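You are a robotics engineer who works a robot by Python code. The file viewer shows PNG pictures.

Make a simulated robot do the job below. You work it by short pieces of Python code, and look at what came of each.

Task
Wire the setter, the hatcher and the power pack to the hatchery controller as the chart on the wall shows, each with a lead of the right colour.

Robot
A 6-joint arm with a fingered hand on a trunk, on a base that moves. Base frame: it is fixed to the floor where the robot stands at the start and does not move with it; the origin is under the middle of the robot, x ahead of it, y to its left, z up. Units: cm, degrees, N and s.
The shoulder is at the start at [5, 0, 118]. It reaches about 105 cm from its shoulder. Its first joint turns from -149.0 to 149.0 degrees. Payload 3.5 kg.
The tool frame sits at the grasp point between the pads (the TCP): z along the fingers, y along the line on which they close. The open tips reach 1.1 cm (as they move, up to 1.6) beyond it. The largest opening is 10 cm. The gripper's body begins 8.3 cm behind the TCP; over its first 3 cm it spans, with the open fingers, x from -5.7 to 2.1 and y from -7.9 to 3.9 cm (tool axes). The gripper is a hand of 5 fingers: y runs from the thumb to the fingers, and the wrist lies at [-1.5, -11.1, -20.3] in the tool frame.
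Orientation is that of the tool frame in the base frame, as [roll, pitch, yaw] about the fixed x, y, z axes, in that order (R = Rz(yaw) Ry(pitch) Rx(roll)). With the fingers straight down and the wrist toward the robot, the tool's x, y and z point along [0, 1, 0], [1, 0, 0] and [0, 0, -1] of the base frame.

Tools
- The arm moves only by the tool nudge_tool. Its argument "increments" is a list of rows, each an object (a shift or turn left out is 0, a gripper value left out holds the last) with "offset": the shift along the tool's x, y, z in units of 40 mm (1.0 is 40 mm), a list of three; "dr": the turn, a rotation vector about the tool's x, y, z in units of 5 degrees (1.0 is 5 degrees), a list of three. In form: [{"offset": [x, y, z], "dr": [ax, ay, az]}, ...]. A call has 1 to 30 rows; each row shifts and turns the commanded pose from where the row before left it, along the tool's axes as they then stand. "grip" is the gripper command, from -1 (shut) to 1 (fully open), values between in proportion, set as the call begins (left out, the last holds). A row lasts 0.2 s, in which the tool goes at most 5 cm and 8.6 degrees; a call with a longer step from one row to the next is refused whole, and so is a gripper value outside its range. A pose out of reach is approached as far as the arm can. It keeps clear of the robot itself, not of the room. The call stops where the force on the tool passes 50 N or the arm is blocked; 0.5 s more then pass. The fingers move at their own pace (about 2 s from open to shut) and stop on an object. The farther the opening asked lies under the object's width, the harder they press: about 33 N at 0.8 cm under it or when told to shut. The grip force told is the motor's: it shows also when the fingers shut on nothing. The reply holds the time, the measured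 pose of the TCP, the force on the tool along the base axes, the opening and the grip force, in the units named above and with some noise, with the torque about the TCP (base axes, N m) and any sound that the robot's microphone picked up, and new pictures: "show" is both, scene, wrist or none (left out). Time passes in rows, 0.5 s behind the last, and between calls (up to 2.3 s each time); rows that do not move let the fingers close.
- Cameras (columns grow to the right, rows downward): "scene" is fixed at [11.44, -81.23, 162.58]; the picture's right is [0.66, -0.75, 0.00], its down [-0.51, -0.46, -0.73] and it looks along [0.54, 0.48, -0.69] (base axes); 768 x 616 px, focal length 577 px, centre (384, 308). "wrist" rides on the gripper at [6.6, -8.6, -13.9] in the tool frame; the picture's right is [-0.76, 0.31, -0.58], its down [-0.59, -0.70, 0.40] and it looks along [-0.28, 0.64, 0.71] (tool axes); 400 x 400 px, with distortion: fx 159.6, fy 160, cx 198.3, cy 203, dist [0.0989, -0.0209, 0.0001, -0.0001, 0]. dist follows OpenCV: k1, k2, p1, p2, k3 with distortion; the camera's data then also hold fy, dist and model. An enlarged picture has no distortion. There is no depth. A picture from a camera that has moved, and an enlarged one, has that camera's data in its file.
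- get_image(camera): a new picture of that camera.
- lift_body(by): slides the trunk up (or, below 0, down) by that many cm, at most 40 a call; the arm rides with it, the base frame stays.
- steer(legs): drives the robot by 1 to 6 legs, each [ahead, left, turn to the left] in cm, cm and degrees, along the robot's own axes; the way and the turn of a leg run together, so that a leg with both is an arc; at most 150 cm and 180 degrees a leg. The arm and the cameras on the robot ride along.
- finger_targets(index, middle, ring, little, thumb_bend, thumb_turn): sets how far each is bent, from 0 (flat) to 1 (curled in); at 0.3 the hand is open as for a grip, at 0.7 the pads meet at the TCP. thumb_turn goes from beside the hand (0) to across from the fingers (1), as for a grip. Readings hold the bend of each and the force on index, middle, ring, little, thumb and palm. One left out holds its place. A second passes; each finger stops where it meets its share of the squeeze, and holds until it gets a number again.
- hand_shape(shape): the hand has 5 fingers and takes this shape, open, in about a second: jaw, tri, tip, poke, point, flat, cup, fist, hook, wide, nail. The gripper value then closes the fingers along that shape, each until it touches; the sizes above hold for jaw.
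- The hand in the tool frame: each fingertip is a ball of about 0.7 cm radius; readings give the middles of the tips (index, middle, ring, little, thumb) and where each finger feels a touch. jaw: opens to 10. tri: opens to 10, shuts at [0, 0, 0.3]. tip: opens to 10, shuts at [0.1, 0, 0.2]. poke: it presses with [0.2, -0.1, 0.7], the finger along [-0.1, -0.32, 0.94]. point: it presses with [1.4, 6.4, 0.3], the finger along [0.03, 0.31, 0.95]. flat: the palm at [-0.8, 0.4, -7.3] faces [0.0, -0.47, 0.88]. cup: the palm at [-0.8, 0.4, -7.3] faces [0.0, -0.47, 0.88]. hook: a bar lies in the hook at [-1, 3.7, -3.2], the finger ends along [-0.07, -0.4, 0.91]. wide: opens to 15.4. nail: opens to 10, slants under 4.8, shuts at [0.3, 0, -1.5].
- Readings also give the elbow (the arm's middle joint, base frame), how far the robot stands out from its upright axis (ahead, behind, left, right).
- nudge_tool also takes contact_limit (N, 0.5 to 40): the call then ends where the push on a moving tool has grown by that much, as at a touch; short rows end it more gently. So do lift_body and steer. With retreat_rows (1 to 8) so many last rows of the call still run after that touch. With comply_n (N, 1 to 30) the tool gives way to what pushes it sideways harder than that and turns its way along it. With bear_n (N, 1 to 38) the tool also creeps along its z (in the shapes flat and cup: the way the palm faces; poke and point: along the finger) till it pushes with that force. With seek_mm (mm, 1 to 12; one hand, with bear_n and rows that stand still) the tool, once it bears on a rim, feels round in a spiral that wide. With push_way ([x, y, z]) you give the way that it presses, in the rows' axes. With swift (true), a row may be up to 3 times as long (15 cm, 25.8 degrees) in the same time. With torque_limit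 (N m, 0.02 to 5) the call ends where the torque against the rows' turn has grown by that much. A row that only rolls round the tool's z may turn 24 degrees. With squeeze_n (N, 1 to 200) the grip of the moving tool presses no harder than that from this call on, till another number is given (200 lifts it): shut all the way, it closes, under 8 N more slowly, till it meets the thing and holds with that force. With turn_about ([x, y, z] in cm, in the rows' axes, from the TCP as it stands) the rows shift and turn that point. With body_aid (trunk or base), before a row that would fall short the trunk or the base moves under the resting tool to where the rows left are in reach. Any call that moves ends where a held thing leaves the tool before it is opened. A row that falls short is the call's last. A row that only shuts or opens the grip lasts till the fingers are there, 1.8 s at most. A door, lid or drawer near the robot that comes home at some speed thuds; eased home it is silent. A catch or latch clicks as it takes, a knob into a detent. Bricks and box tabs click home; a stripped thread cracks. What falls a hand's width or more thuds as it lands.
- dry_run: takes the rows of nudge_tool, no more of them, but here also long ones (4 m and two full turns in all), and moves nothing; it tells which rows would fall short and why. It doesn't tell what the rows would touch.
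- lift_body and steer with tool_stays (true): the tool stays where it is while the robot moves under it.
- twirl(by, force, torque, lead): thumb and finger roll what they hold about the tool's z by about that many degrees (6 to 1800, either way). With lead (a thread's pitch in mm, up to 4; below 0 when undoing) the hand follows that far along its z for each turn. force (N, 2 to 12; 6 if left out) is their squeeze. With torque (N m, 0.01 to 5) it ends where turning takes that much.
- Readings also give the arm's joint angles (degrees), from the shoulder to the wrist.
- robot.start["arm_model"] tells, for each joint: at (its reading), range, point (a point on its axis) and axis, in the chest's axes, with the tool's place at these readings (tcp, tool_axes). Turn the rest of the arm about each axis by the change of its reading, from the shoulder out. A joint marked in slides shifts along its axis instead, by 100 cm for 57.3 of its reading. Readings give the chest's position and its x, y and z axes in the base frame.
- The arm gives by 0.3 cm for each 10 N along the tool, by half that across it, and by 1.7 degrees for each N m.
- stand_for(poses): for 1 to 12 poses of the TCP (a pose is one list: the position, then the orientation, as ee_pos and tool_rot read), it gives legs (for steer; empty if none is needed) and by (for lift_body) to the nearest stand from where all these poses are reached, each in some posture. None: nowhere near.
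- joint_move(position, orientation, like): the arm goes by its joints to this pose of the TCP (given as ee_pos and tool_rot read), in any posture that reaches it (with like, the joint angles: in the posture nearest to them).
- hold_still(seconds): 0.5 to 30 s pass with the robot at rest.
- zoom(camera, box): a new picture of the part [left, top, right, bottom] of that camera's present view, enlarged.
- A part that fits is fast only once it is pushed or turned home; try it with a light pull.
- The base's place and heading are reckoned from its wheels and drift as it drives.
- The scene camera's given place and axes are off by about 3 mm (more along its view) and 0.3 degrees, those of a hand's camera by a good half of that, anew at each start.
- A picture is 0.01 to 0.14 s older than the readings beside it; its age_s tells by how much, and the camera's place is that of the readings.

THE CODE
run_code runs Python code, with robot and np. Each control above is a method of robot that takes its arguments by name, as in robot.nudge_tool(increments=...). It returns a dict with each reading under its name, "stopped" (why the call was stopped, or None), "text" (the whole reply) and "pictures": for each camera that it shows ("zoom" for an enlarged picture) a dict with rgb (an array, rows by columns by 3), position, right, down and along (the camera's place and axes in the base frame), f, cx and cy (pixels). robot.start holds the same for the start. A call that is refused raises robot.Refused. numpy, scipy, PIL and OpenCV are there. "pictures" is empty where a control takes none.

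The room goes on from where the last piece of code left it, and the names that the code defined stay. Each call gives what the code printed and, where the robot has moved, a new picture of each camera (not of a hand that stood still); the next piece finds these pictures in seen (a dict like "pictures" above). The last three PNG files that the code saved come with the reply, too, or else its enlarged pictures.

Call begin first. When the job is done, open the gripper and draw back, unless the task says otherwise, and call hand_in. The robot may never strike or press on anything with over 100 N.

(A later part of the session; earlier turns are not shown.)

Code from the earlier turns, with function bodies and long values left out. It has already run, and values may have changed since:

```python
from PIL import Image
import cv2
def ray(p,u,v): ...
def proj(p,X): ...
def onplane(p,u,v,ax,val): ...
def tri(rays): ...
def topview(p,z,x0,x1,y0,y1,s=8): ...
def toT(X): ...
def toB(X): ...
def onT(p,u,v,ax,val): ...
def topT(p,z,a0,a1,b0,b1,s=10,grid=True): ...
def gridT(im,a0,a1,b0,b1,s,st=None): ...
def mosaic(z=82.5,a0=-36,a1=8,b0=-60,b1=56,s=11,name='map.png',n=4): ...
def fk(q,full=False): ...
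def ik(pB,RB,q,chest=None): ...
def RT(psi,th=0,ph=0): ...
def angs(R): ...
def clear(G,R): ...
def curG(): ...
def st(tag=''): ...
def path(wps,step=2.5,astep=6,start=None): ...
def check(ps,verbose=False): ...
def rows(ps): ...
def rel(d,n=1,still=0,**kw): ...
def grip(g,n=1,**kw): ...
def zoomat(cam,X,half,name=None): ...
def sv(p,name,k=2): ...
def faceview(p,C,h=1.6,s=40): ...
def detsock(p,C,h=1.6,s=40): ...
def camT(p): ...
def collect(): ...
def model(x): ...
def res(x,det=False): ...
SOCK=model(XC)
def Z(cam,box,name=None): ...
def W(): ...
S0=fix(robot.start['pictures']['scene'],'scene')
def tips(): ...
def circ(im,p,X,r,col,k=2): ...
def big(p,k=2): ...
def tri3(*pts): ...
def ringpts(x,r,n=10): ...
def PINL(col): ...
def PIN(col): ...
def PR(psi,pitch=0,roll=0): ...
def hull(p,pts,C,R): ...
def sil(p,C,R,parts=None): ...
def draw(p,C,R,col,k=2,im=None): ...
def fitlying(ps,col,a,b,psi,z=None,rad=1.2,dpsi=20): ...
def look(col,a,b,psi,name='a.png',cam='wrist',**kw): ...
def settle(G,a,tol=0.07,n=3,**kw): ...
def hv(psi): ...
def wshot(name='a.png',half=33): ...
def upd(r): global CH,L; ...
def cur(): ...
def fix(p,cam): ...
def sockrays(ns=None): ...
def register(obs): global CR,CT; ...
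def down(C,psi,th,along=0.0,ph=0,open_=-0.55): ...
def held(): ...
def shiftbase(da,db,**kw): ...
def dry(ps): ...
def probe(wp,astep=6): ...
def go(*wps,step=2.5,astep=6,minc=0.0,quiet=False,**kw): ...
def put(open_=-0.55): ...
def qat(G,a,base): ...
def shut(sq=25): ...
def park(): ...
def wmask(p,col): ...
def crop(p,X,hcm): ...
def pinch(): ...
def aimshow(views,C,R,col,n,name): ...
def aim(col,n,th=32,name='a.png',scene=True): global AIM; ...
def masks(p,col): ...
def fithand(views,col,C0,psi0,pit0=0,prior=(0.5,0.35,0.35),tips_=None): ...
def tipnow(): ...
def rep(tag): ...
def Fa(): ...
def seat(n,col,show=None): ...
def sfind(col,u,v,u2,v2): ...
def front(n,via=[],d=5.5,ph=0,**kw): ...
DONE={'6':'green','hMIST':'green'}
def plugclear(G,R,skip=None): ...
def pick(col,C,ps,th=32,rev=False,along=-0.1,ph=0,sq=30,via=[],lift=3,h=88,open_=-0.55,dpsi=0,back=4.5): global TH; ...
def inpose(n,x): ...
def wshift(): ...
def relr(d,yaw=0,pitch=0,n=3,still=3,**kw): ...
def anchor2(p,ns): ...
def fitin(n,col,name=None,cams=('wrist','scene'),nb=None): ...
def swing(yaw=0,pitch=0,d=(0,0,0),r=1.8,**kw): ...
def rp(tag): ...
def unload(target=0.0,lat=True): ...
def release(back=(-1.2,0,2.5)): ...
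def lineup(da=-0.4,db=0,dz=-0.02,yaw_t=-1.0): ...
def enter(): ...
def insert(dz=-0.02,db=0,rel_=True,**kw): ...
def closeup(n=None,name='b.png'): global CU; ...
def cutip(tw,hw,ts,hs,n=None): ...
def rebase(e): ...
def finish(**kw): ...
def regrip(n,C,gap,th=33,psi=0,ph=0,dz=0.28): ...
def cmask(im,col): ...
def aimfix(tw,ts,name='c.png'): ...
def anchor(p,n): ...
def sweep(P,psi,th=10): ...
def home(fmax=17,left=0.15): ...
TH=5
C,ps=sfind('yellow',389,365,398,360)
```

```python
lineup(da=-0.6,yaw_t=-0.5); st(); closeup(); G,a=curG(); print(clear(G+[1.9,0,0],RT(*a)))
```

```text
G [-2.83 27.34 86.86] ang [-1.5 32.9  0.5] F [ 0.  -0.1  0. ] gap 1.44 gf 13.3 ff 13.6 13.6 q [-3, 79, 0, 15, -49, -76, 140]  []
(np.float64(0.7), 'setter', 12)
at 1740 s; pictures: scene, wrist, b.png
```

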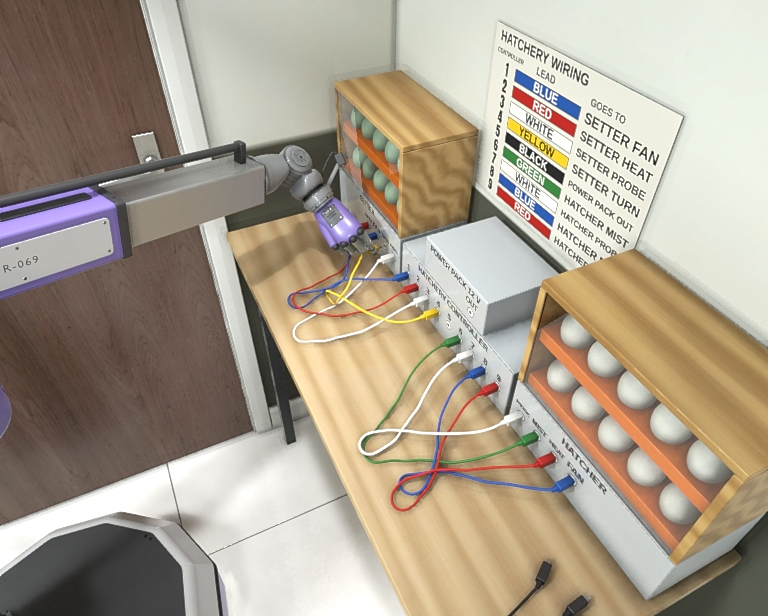

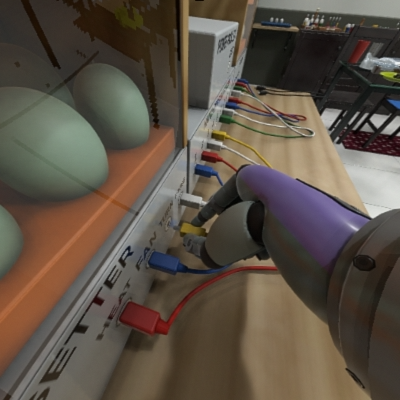

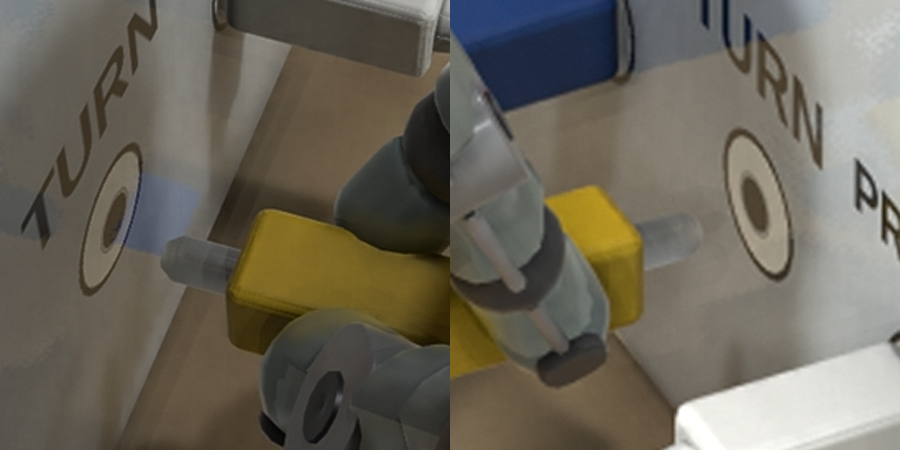

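```python
e=cutip((162,256),(115,219),(702,230),(757,204))
relr((-0.3-e[0],-e[1],-e[2]),n=2); st(); closeup()
```

```text
tip [-0.62  0.14 -0.26] [0.01, 0.01]
 G [-2.78 27.16 87.27] ang [-1.5 33.1  0.5] F [ 0.4 -0.1  0.1] gap 1.44 gf 13.2 ff 13.6 13.6 q [-2, 79, 0, 15, -49, -76, 140]  []
at 1741 s; pictures: scene, wrist, b.png
```

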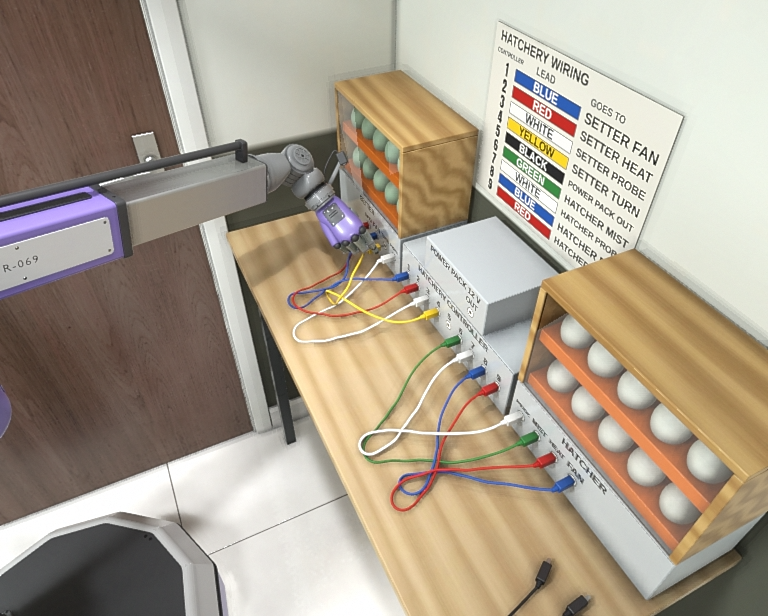

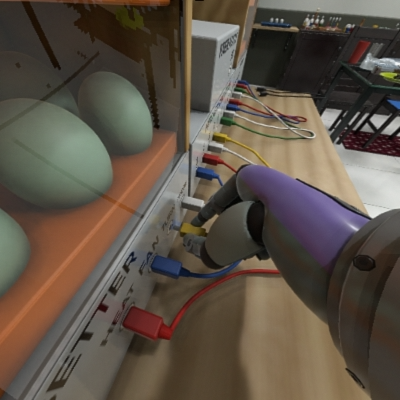

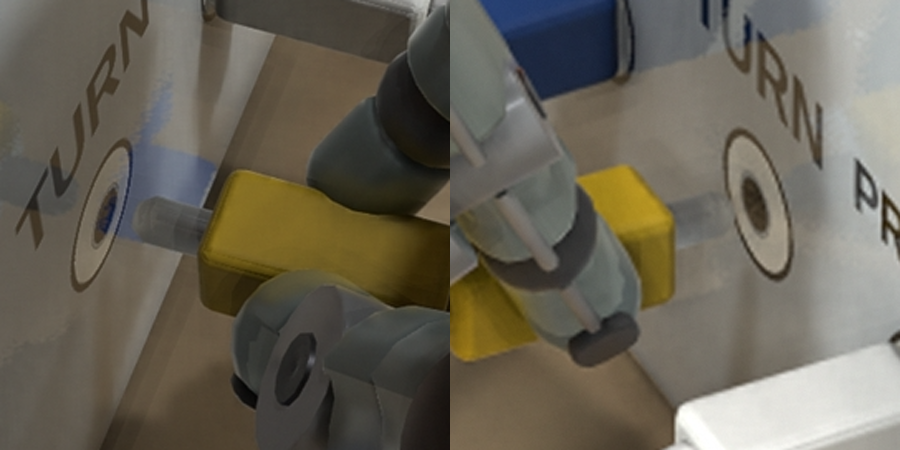

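```python
e=cutip((134,217),(105,215),(733,209),(757,204))
relr((0,-e[1]+0.02,-e[2]-0.02),n=2); rebase([e[0],0,0]); enter(); finish(left=0.12)
```

```text
tip [-0.33 -0.05  0.06] [0.0, 0.0]
enter tip [ 0.38 -0.08  0.04] F [-2.3  0.8  0. ] ff 28.6 28.6 tips [0.1, 1.37, 0.2] [-0.16, -0.64, 0.13] stopped in row 14: the force on the tool []
  d 0.47 F [-6.1 -0.9  0.8] tx -0.16
  d 0.56 F [-9.2 -0.7  0.8] tx -0.09
  d 0.64 F [-11.5  -0.9   1.4] tx -0.19
  d 0.74 F [-13.1  -1.6   1. ] tx -0.15
  d 1.00 F [-16.4  -0.1   1.7] tx -0.15
  eased [-7.3 -1.2 -0.1]
  d 1.01 F [-8.3 -0.1  0.6] tx 0.16
  d 1.18 F [-12.5  -2.5   0.6] tx -0.01
  d 1.06 F [-14.   -2.6   1.1] tx -0.17
  d 1.30 F [-16.6  -2.9   0.9] tx -0.22
pull G-S [-1.31  0.42  0.58] F [ 3.4 -0.6  0.8] M [-0.02 -0.04  0.01] ff 27.9 27.8 tips [0.1, 1.34, 0.33] [0.23, -0.71, 0.26] 
back G-S [-0.97  0.32  0.84] F [-7.8 -1.7  1.2] M [ 0.01  0.01 -0.04] ff 29.2 27.5 tips [0.11, 1.42, 0.26] [-0.04, -0.67, 0.33] 
seat sTURN yellow gap 0.05 side 0.05 roll 2
at 1782 s; pictures: scene, wrist, b.png
```

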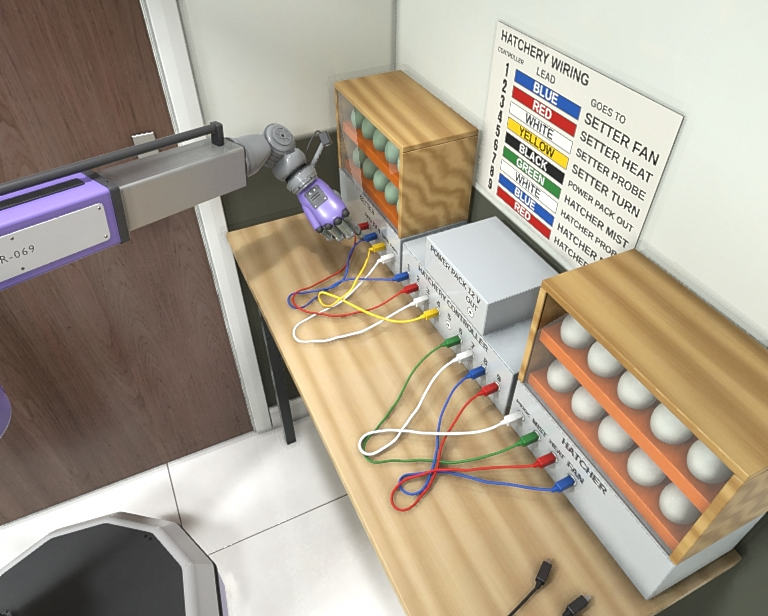

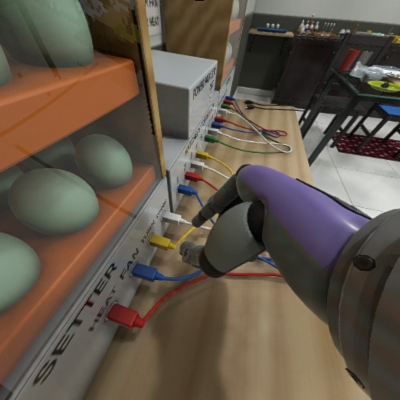

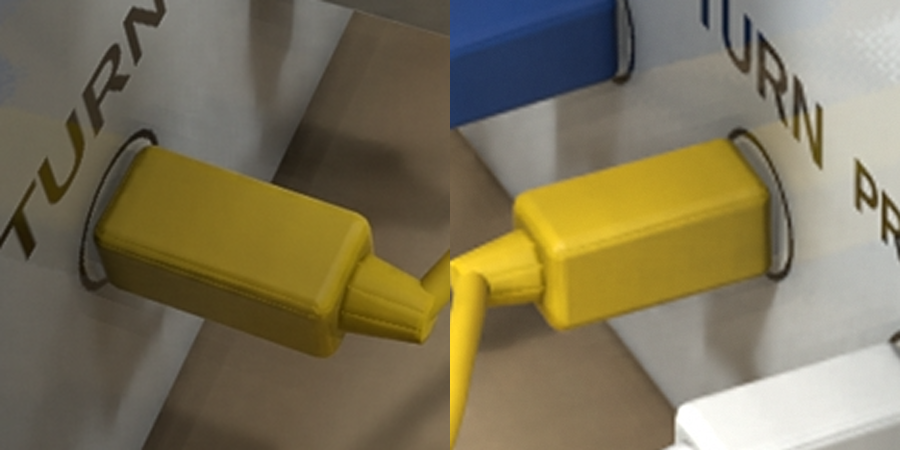

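```python
go(((-13,24,99),(10,28)),((-16,8,99),(50,20)),quiet=True)
shiftbase(0,-16)
go(((-14,-6,94),(40,25)),quiet=True)
obs=sockrays(['5','PP']);print([(o[0],o[3].round(2)) for o in obs])
go(((-12,2,92),(0,32)),quiet=True)
obs2=sockrays(['5','PP']);print([(o[0],o[3].round(2)) for o in obs2])
```

```text
base G [-16.11  -8.51  98.96] ang [49.8 19.9  0.3] F [ 0.7 -0.4  0.5] gap 1.92 gf 0.0 ff 0.0 0.0 q [21, 90, 0, 2, -15, -51, 54]  []
[-7.12, -17.07, -0.3] [-85.48 -11.27 117.88]
[('5', array([ 0.  , -0.17, -0.15])), ('PP', array([ 0.  , -0.26, -0.14]))]
[('5', array([0.  , 0.05, 0.42])), ('PP', array([0.  , 0.13, 0.29]))]
at 1790 s; pictures: scene, wrist, 2223_zoom.png, 2227_zoom.png, 2228_zoom.png
```

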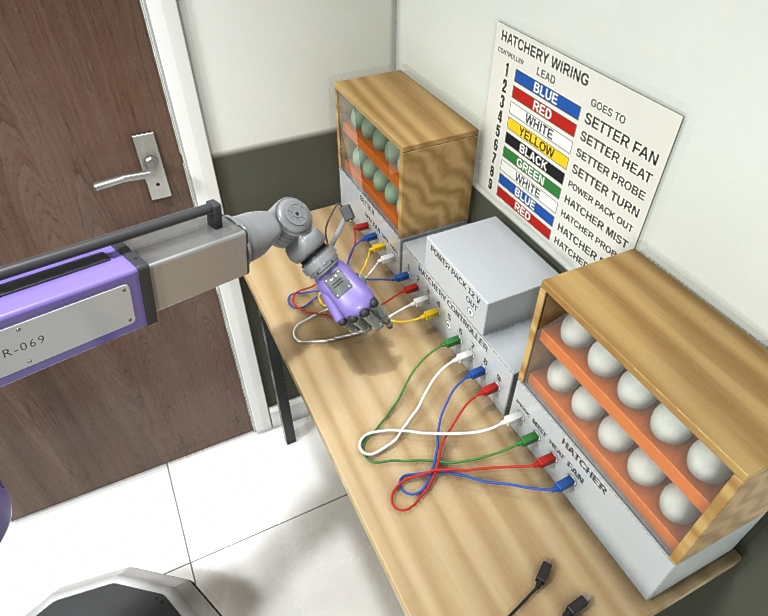

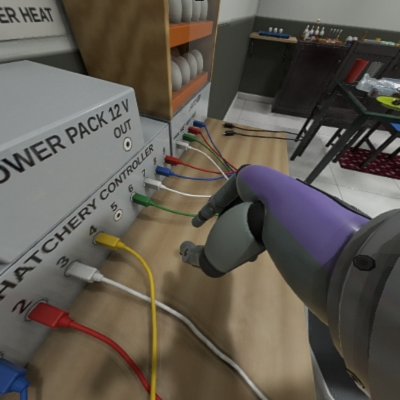

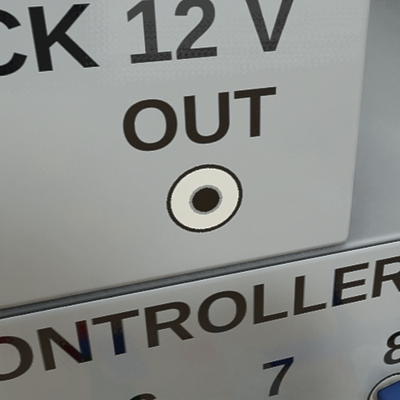

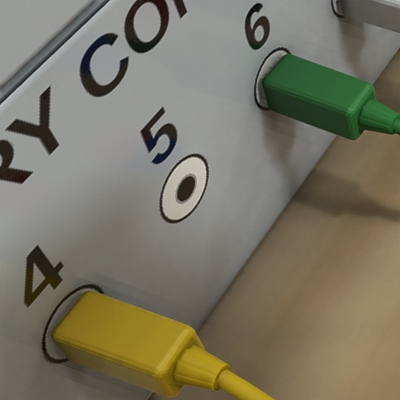

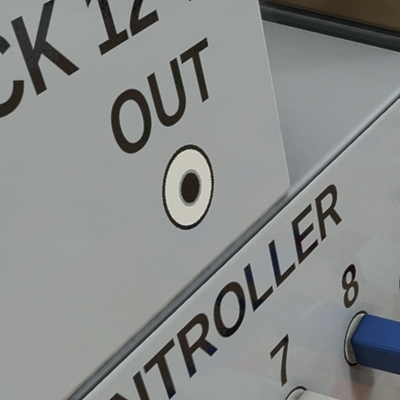

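```python
register(obs+obs2)
go(((-16,-20,100),(40,20)),((-20,-44,98),(60,15)),quiet=True)
def allseats(name,ns):
    ims=[]
    for n in ns:
        seat(n,DONE[n]);X=SOCK[n]+[-0.9,0,0]
        q=crop(zoomat('scene',X,25),X,2.1);im=cv2.resize(q['rgb'],(330,330),interpolation=cv2.INTER_CUBIC).copy()
        cv2.putText(im,n,(5,322),0,0.8,(255,0,255),2);ims.append(im)
    while len(ims)%4: ims.append(np.zeros_like(ims[0]))
    Image.fromarray(np.concatenate([np.concatenate(ims[i:i+4],1) for i in range(0,len(ims),4)],0)).save(name)
allseats('a.png',['sHEAT','sFAN','sTURN','sPROBE','1','2','3','4'])
allseats('b.png',['6','7','8','9','hPROBE','hMIST','hHEAT','hFAN'])
```

```text
reg [-0.11  0.17 -0.  ] rms 0.176 ['5', 'PP', '5', 'PP']
seat sHEAT red gap 0.05 side 0.13 roll 1
seat sFAN blue gap 0.05 side -0.02 roll 0
seat sTURN yellow gap 0.06 side 0.04 roll -1
seat sPROBE white gap -0.09 side -0.03 roll 10
seat 1 blue gap 0.08 side 0.06 roll -5
seat 2 red gap 0.08 side 0.03 roll -1
seat 3 white gap 0.05 side 0.04 roll 4
seat 4 yellow gap 0.07 side 0.03 roll -4
seat 6 green gap 0.09 side 0.05 roll -1
seat 7 white gap 0.01 side 0.04 roll 1
seat 8 blue gap 0.03 side -0.07 roll 1
seat 9 red gap 0.06 side -0.07 roll 3
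seat hPROBE white gap 0.05 side 0.12 roll -2
seat hMIST green gap 0.06 side 0.04 roll 4
seat hHEAT red gap 0.03 side 0.05 roll 2
seat hFAN blue gap 0.02 side -0.06 roll 3
at 1795 s; pictures: scene, wrist, a.png, b.png
```

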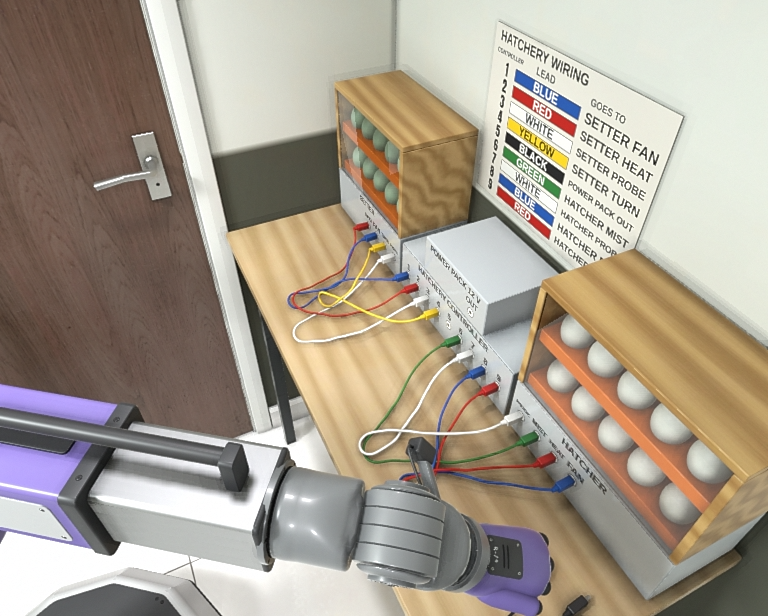

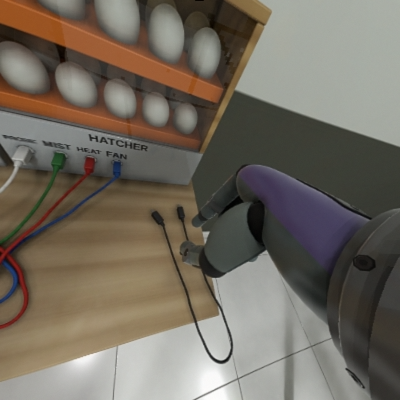

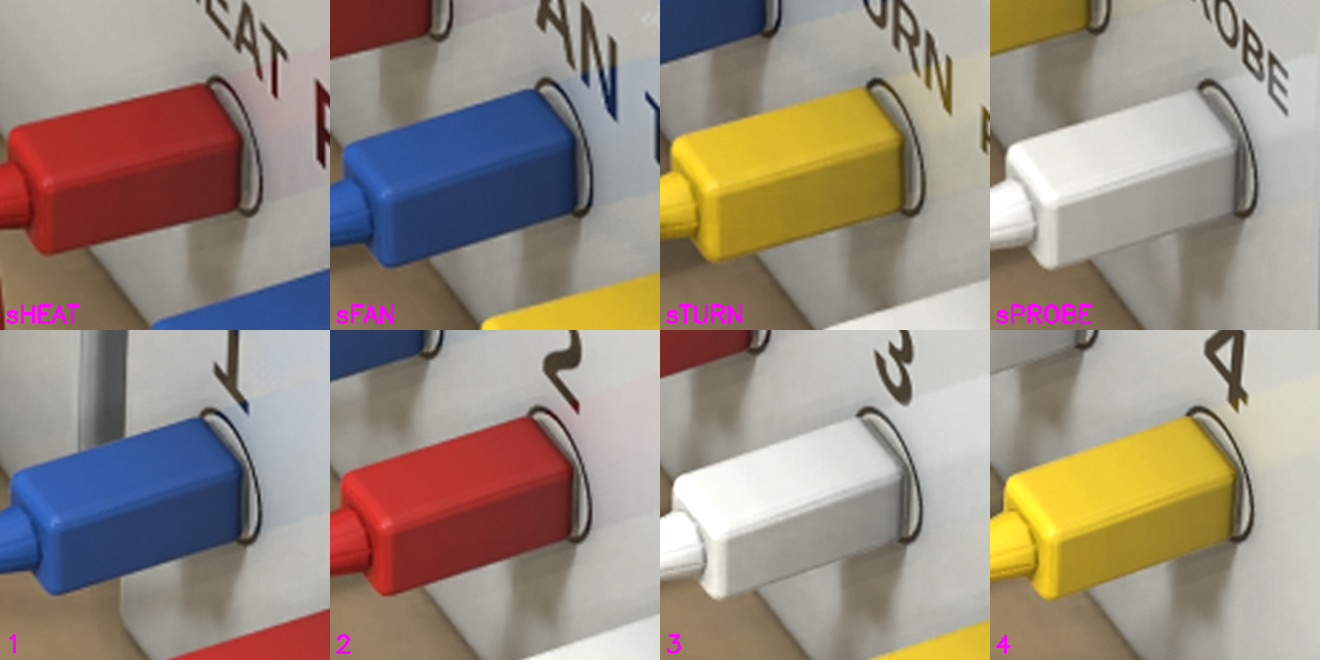

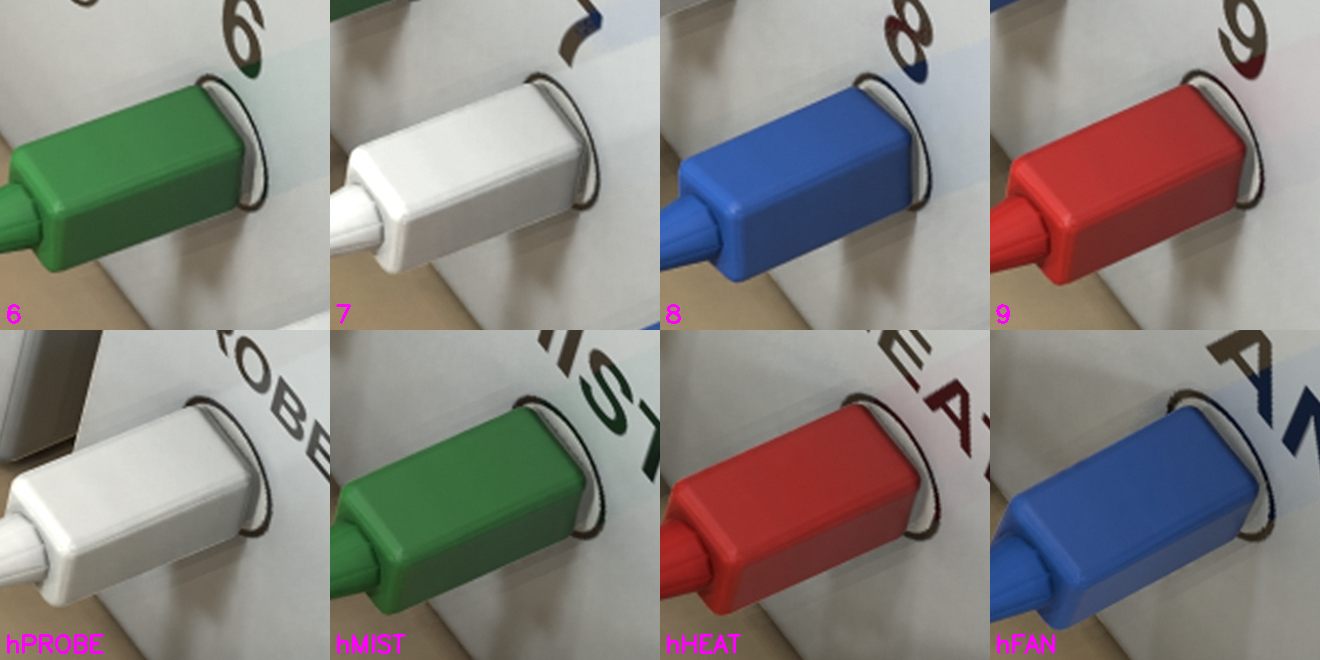

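```python
REF={n:crop(zoomat('scene',SOCK[n]+[-0.9,0,0],25),SOCK[n]+[-0.9,0,0],2.1)['rgb'].copy() for n in DONE}
go(((-14,-45,91),(30,25)),quiet=True)
p=zoomat('wrist',(-9,-46,82.3),70); Image.fromarray(topT(p,82.3,-18,0,-55,-37,35)).save('b.png')
Cb1,pb1=look('black',-9.5,-43,20,'a.png')
Cb2,pb2=look('black',-8,-49,0,'c.png')
```

```text
look wrist black [ -9.79 -43.3   82.3 ] 29.4 fill 0.81
look wrist black [ -8.44 -48.61  82.3 ] 2.6 fill 0.74
at 1797 s; pictures: scene, wrist, b.png, a.png, c.png
```

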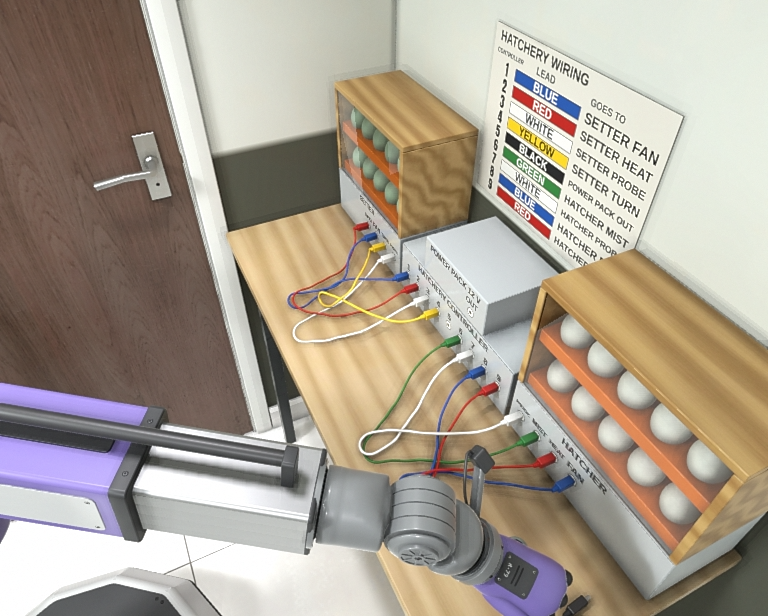

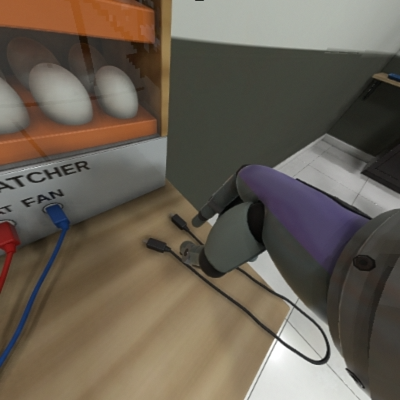

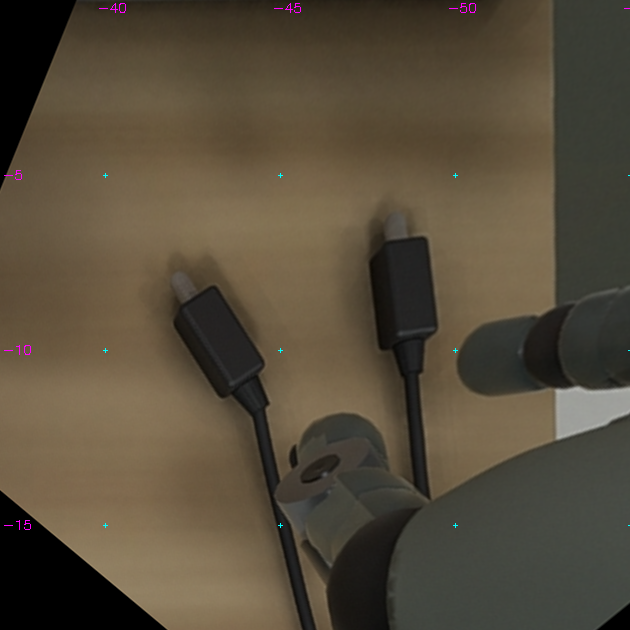

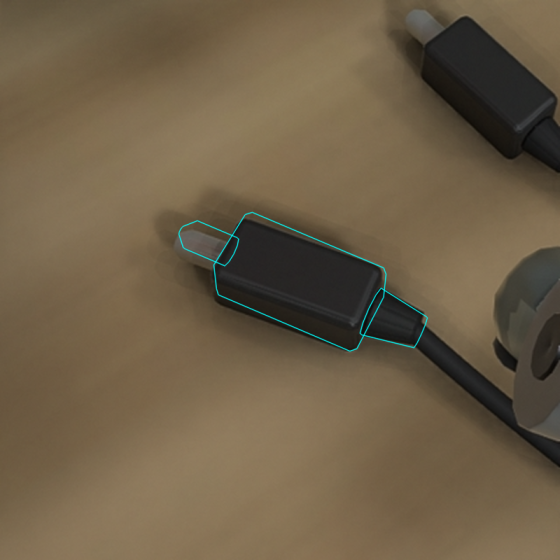

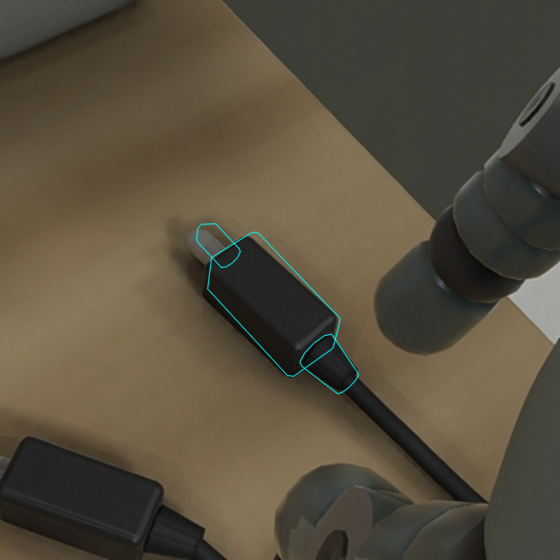

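```python
p=zoomat('wrist',Cb1,33);im=p['rgb'];print(im.shape)
m=cmask(im,'black')
k=im.shape[0]/560
for u,v in [(300,270),(290,315),(260,300),(230,290),(200,290),(300,200),(100,100),(520,290),(545,345)]: print((u,v),im[int(v*k),int(u*k)])
Image.fromarray(np.concatenate([im,np.repeat((m*255).astype(np.uint8)[...,None],3,2)],1)).save('a.png')
```

```text
(400, 400, 3)
(300, 270) [40 38 37]
(290, 315) [32 30 28]
(260, 300) [43 43 42]
(230, 290) [38 38 37]
(200, 290) [36 31 25]
(300, 200) [129 110  80]
(100, 100) [126 107  79]
(520, 290) [59 63 60]
(545, 345) [74 68 59]
at 1797 s; pictures: a.png
```

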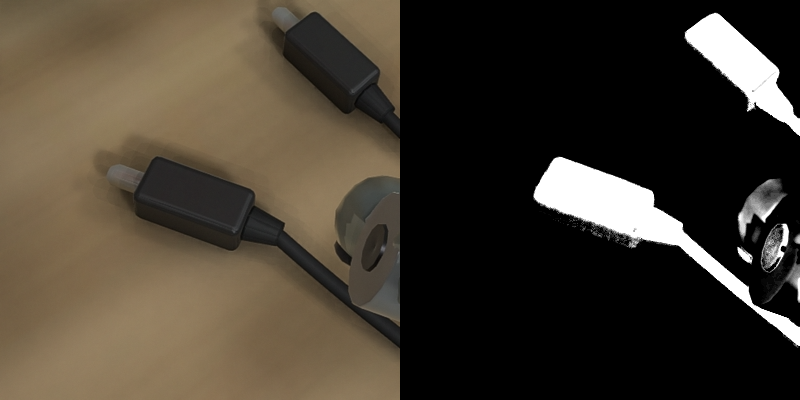

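```python
_cmask_old=cmask
def cmask(im,col):
    m=_cmask_old(im,col)
    if col=='black':
        f=cv2.GaussianBlur(im,(0,0),0.8).astype(np.float32)
        m=np.maximum(m,np.clip((48-f.max(2))/7,0,1))
    return m
Cb1,pb1=look('black',-9.7,-43.2,29,'c.png')
print(clear(np.array([Cb1[0],Cb1[1],83]),RT(pb1,32,0)),plugclear(np.array([Cb1[0],Cb1[1],83]),RT(pb1,32,0)))
pick('black',Cb1,pb1,lift=3,along=-0.2)
```

```text
look wrist black [ -9.84 -43.23  82.3 ] 32.2 fill 0.96
(np.float64(1.3), 'table', 8) ((9.2, 'hFAN', 15), (4.9, 'hFAN', 3, 12))
look wrist black [ -9.79 -43.15  82.3 ] 32.4 fill 0.97
down G [ -9.77 -43.46  83.07] ang [32.1 31.9  0.4] F [-0.5  0.7  2.3] gap 2.19 gf 0.1 ff 0.0 2.2 q [53, 74, 0, 10, 11, -28, 31] STOP stopped in row 11: the force on the tool changed by as much as was asked; the commanded pose now lies on the row's line, as far along as the tool got []
shut G [ -9.88 -43.5   82.94] ang [32.1 31.8  0.4] F [-0.1  0.4  1.4] gap 1.34 gf 14.0 ff 17.7 17.7 q [53, 74, 0, 10, 11, -28, 31]  []
  tips [0.27, 1.32, 0.28] [0.15, -0.91, 0.13]
lift G [ -9.7  -43.56  85.74] ang [32.1 31.8  0.4] F [0.2 1.2 0. ] gap 1.0 gf 13.4 ff 10.3 10.3 q [53, 76, 0, 10, 10, -30, 32]  []
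held True
at 1808 s; pictures: scene, wrist, c.png, a.png, b.png
```

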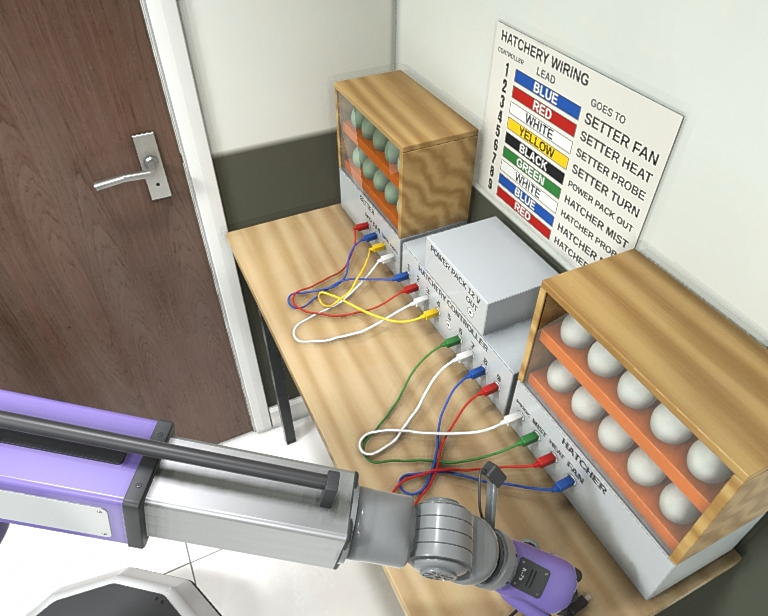

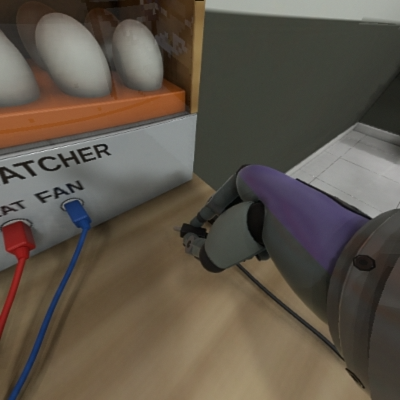

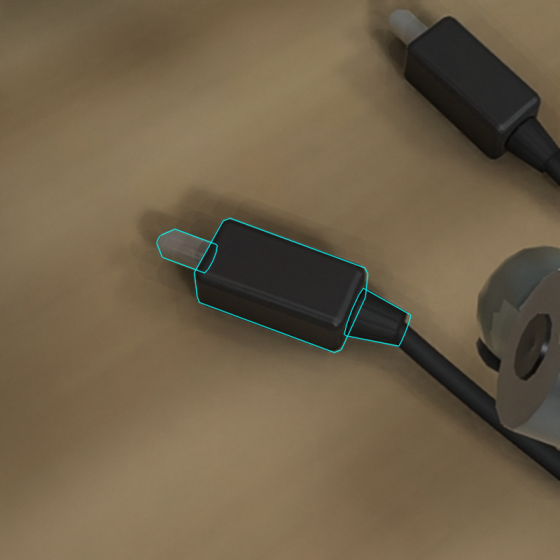

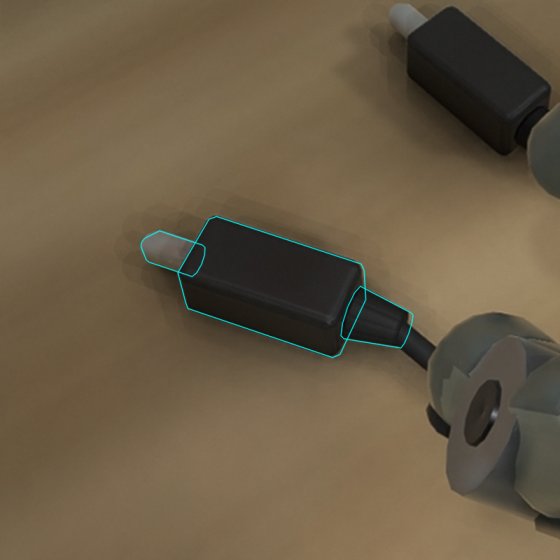

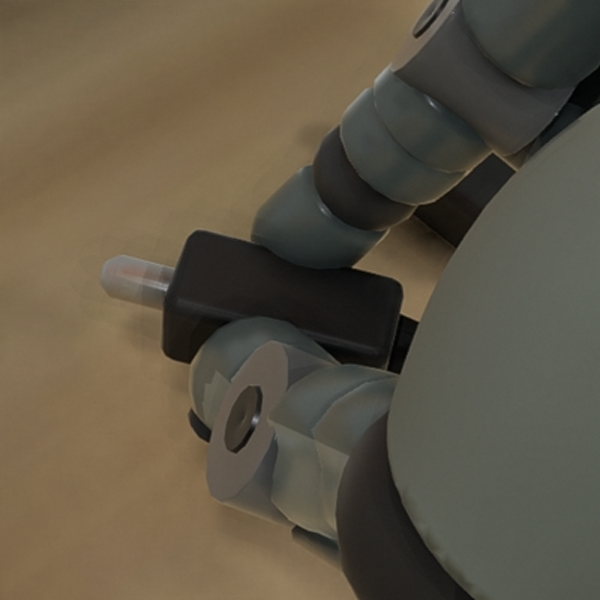

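```python
go(((-11,-43,98),(40,TH)),((-13,-42,114),(55,TH)),step=1.5,astep=4,contact_limit=8)
Z('scene',[400,330,768,616],'a.png')
go(((-14,-41,128),(65,TH)),((-14,-40,140),(70,TH)),step=1.0,astep=4,contact_limit=8)
print(held())
```

```text
go G [-13.39 -42.12 113.94] ang [55.1 31.8 -0.1] F [-0.  -0.7  0.2] gap 0.86 gf 13.1 ff 9.6 9.5 q [58, 101, 0, 10, 29, -63, 6]  []
go G [-13.74 -40.08 140.36] ang [69.8 32.2 -0.4] F [ 0.4  0.5 -0.5] gap 0.86 gf 13.4 ff 9.6 9.6 q [59, 121, 0, 16, 35, -87, 4]  []
True
at 1831 s; pictures: scene, wrist, a.png
```

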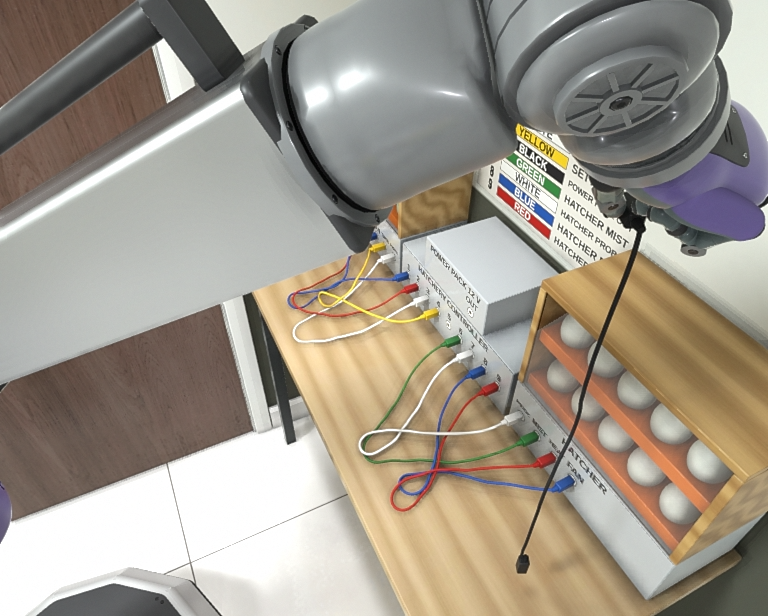

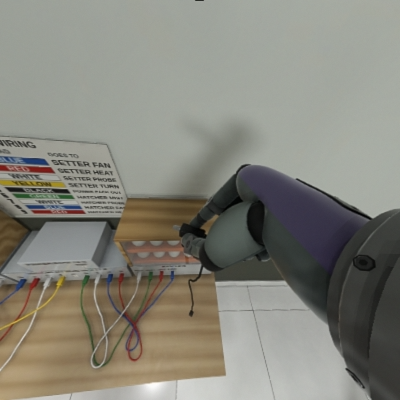

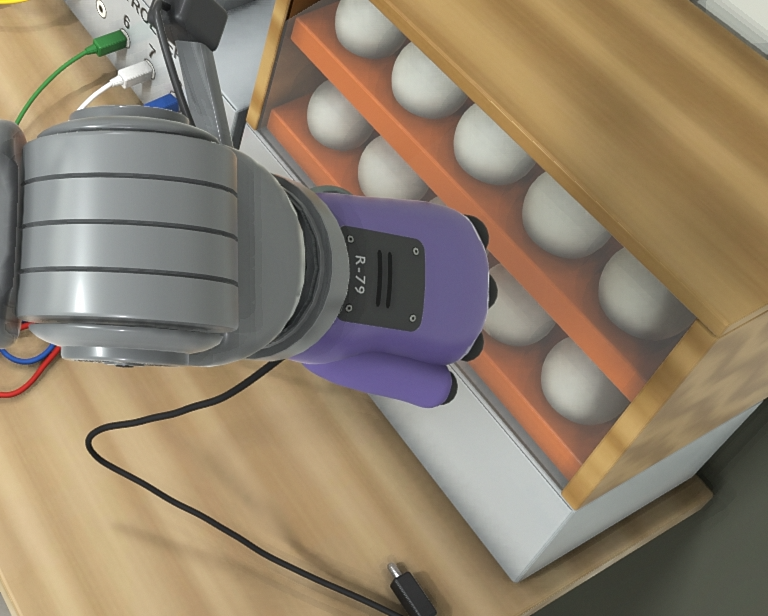

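```python
def tri2(us,uw,ps_=None,pw=None):
    ps_=ps_ or S0; pw=pw or W()
    X,e=tri([ray(ps_,*us),ray(pw,*uw)]);return toT(X),e
X,e=tri2((522,571),(190,316));print(X,e,X-curG()[0])
```

```text
[-13.39 -42.47  84.56] [0.21, 0.21] [  0.36  -2.4  -55.8 ]
at 1833 s; pictures: none, as the robot has not moved
```

```python
go(((-15,-38,145.5),(70,TH-6)),step=1.0,astep=4)
go(((-15,-20,145.5),(72,TH-6)),((-15,-1,145.5),(75,TH-6)),step=1.0,astep=4,contact_limit=8)
upd(robot.hold_still(seconds=2));print(held())
```

```text
go G [-15.05 -37.85 145.55] ang [70.1 26.2  0.3] F [ 1.  -1.3 -0.8] gap 0.86 gf 13.5 ff 9.7 9.5 q [57, 126, 0, 17, 29, -91, 5]  []
go G [-15.2   -0.94 144.99] ang [74.7 25.7  0. ] F [ 0.   0.4 -0.6] gap 1.16 gf 13.1 ff 9.9 9.9 q [22, 131, 0, 12, 10, -88, 28]  []
True
at 1854 s; pictures: scene, wrist
```

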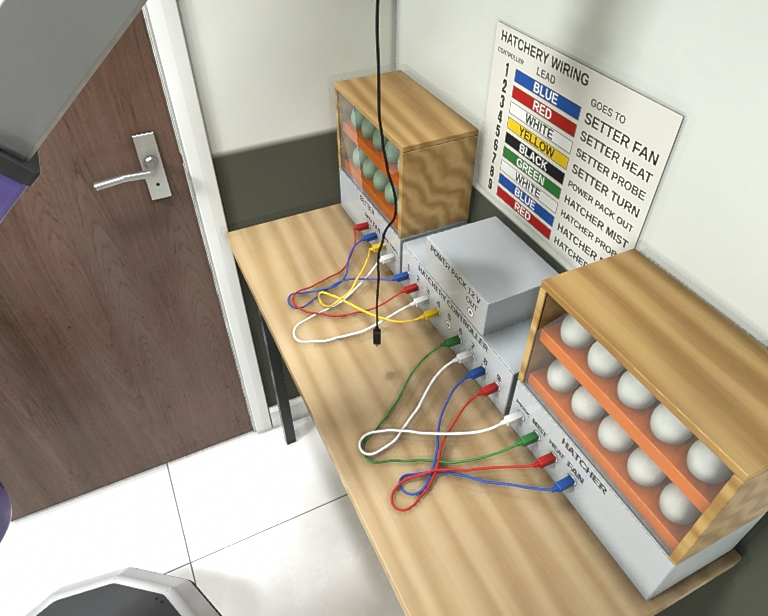

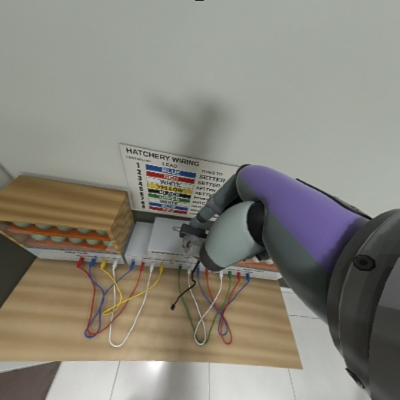

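```python
X,e=tri2((377,346),(172,308));off=X-curG()[0];print(X,e,off)
H0=np.array([-11,-3.7,83.0])-off;print(H0)
wps=[(H0,(72,26)),(H0+[-3,0,-2],(72,26)),(H0+[-9,-1,-6],(70,24)),((-27,-3,126),(65,20)),((-29,-2,116),(55,15)),((-25,0,106),(35,15)),((-14,1,96),(5,28))]
ps_=path(wps);w,bad=check(ps_,True);print(bad[:1],bad[-1:],dry(ps_)['text'][:200])
```

```text
[-15.49  -2.55  90.45] [0.23, 0.23] [ -0.3   -1.61 -54.55]
[-10.7   -2.09 137.55]
clear (np.float64(13.6), 'pp', 0) qmin [  3.1  85.6   0.   -2.6 -44.6 -85.7  28.3] qmax [ 22.8 128.9   0.   11.8   9.4 -73.5 122.4] minpitch 73.0
[([-27.4, -2.8, 124.0], [17.7, 121.9, 0.0, -0.4, -5.8, -81.3, 37.4])] [([-25.0, 0.0, 106.0], [5.4, 99.3, 0.0, -0.7, -31.9, -75.5, 79.1])] would fall short: row 14, 15, 16, 17, 18 (row 14: joint 3 at its end (1 is at the shoulder); short by 1.1 cm and 1.0 degrees; another posture of the arm reaches the last pose; with body_aid the robot
at 1854 s; pictures: scene, wrist
```

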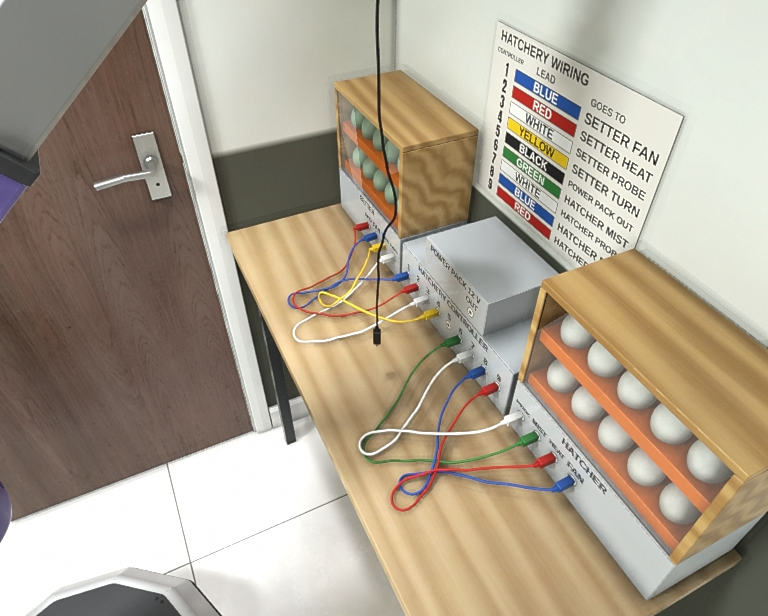

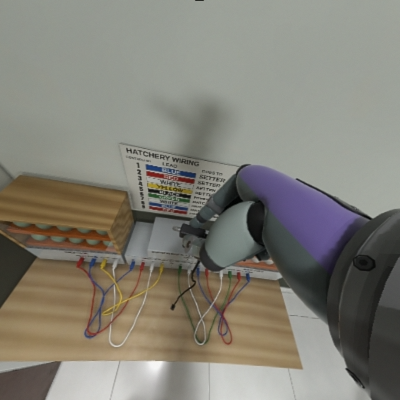

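```python
go((H0+[0,0,3],(72,26)),step=0.7,quiet=True);upd(robot.hold_still(seconds=1.5))
go((H0+[0,0,-0.8],(72,26)),(H0+[-4,0,-2.5],(72,24)),(H0+[-10,-1,-6],(66,20)),((-26,-3,126),(52,12)),step=0.7,astep=3,contact_limit=8)
Z('scene',[290,220,490,420],'a.png')
```

```text
go G [-25.8   -2.92 126.09] ang [52.1 12.3 -0.2] F [-0.9  0.5  0.3] gap 0.7 gf 13.6 ff 14.0 14.1 q [12, 123, 0, 2, -20, -89, 47]  []
at 1868 s; pictures: scene, wrist, a.png
```

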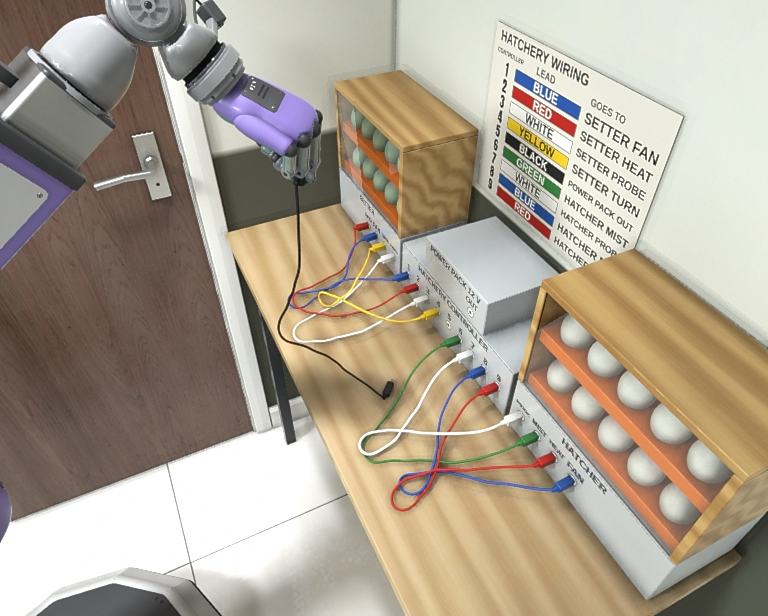

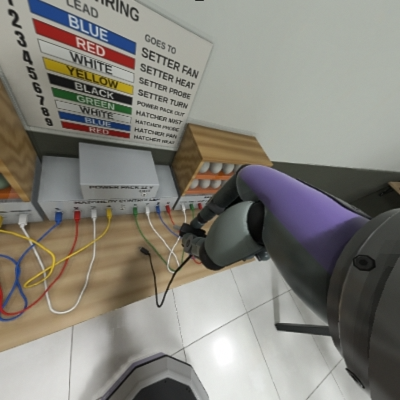

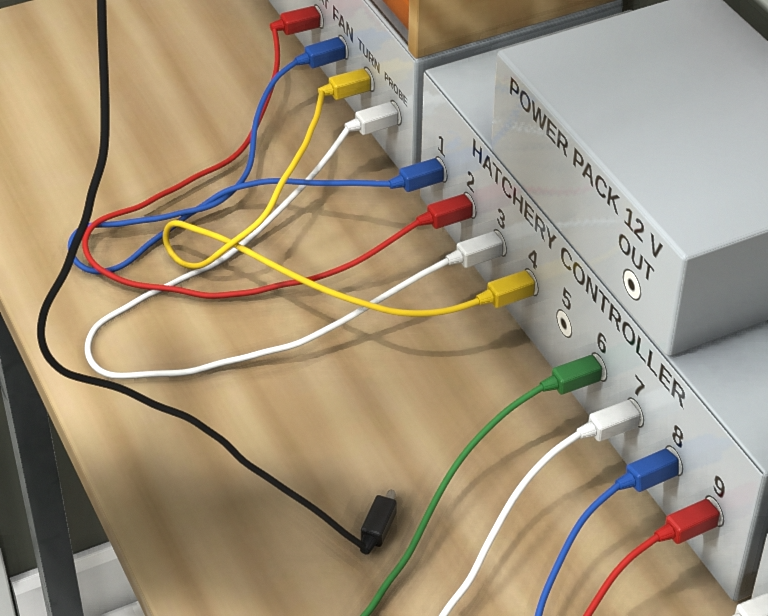

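```python
go(((-24,1,114),(35,12)),((-18,3,101),(15,22)),((-10,1,92),(0,TH)),step=1.0,astep=3,contact_limit=8)
front('5',d=5.6,contact_limit=6)
aim('black','5',th=TH,name='a.png');print(L['fingertips'][0],L['fingertips'][4])
```

```text
go G [-9.99  0.96 91.75] ang [-0.2 31.5  0.3] F [-0.3 -0.1  0.5] gap 0.73 gf 13.1 ff 14.8 14.8 q [3, 81, 0, 9, -48, -73, 132]  []
go G [-5.79  0.49 87.04] ang [-0.2 32.  -0.2] F [-0.1 -0.9  0.4] gap 0.72 gf 13.6 ff 14.6 14.7 q [5, 78, 0, 11, -49, -69, 134]  []
aim 5 anchors [ 0.02 -0.1   0.07] [ 0.02 -0.01 -0.  ] C-pinch [ 0.14 -0.06 -0.63] ang [-0.2  2.9  0. ] tip-sock [-3.27  0.24  0.27]
[0.22, 1.23, 0.3] [0.15, -0.95, 0.21]
at 1888 s; pictures: scene, wrist, a.png
```

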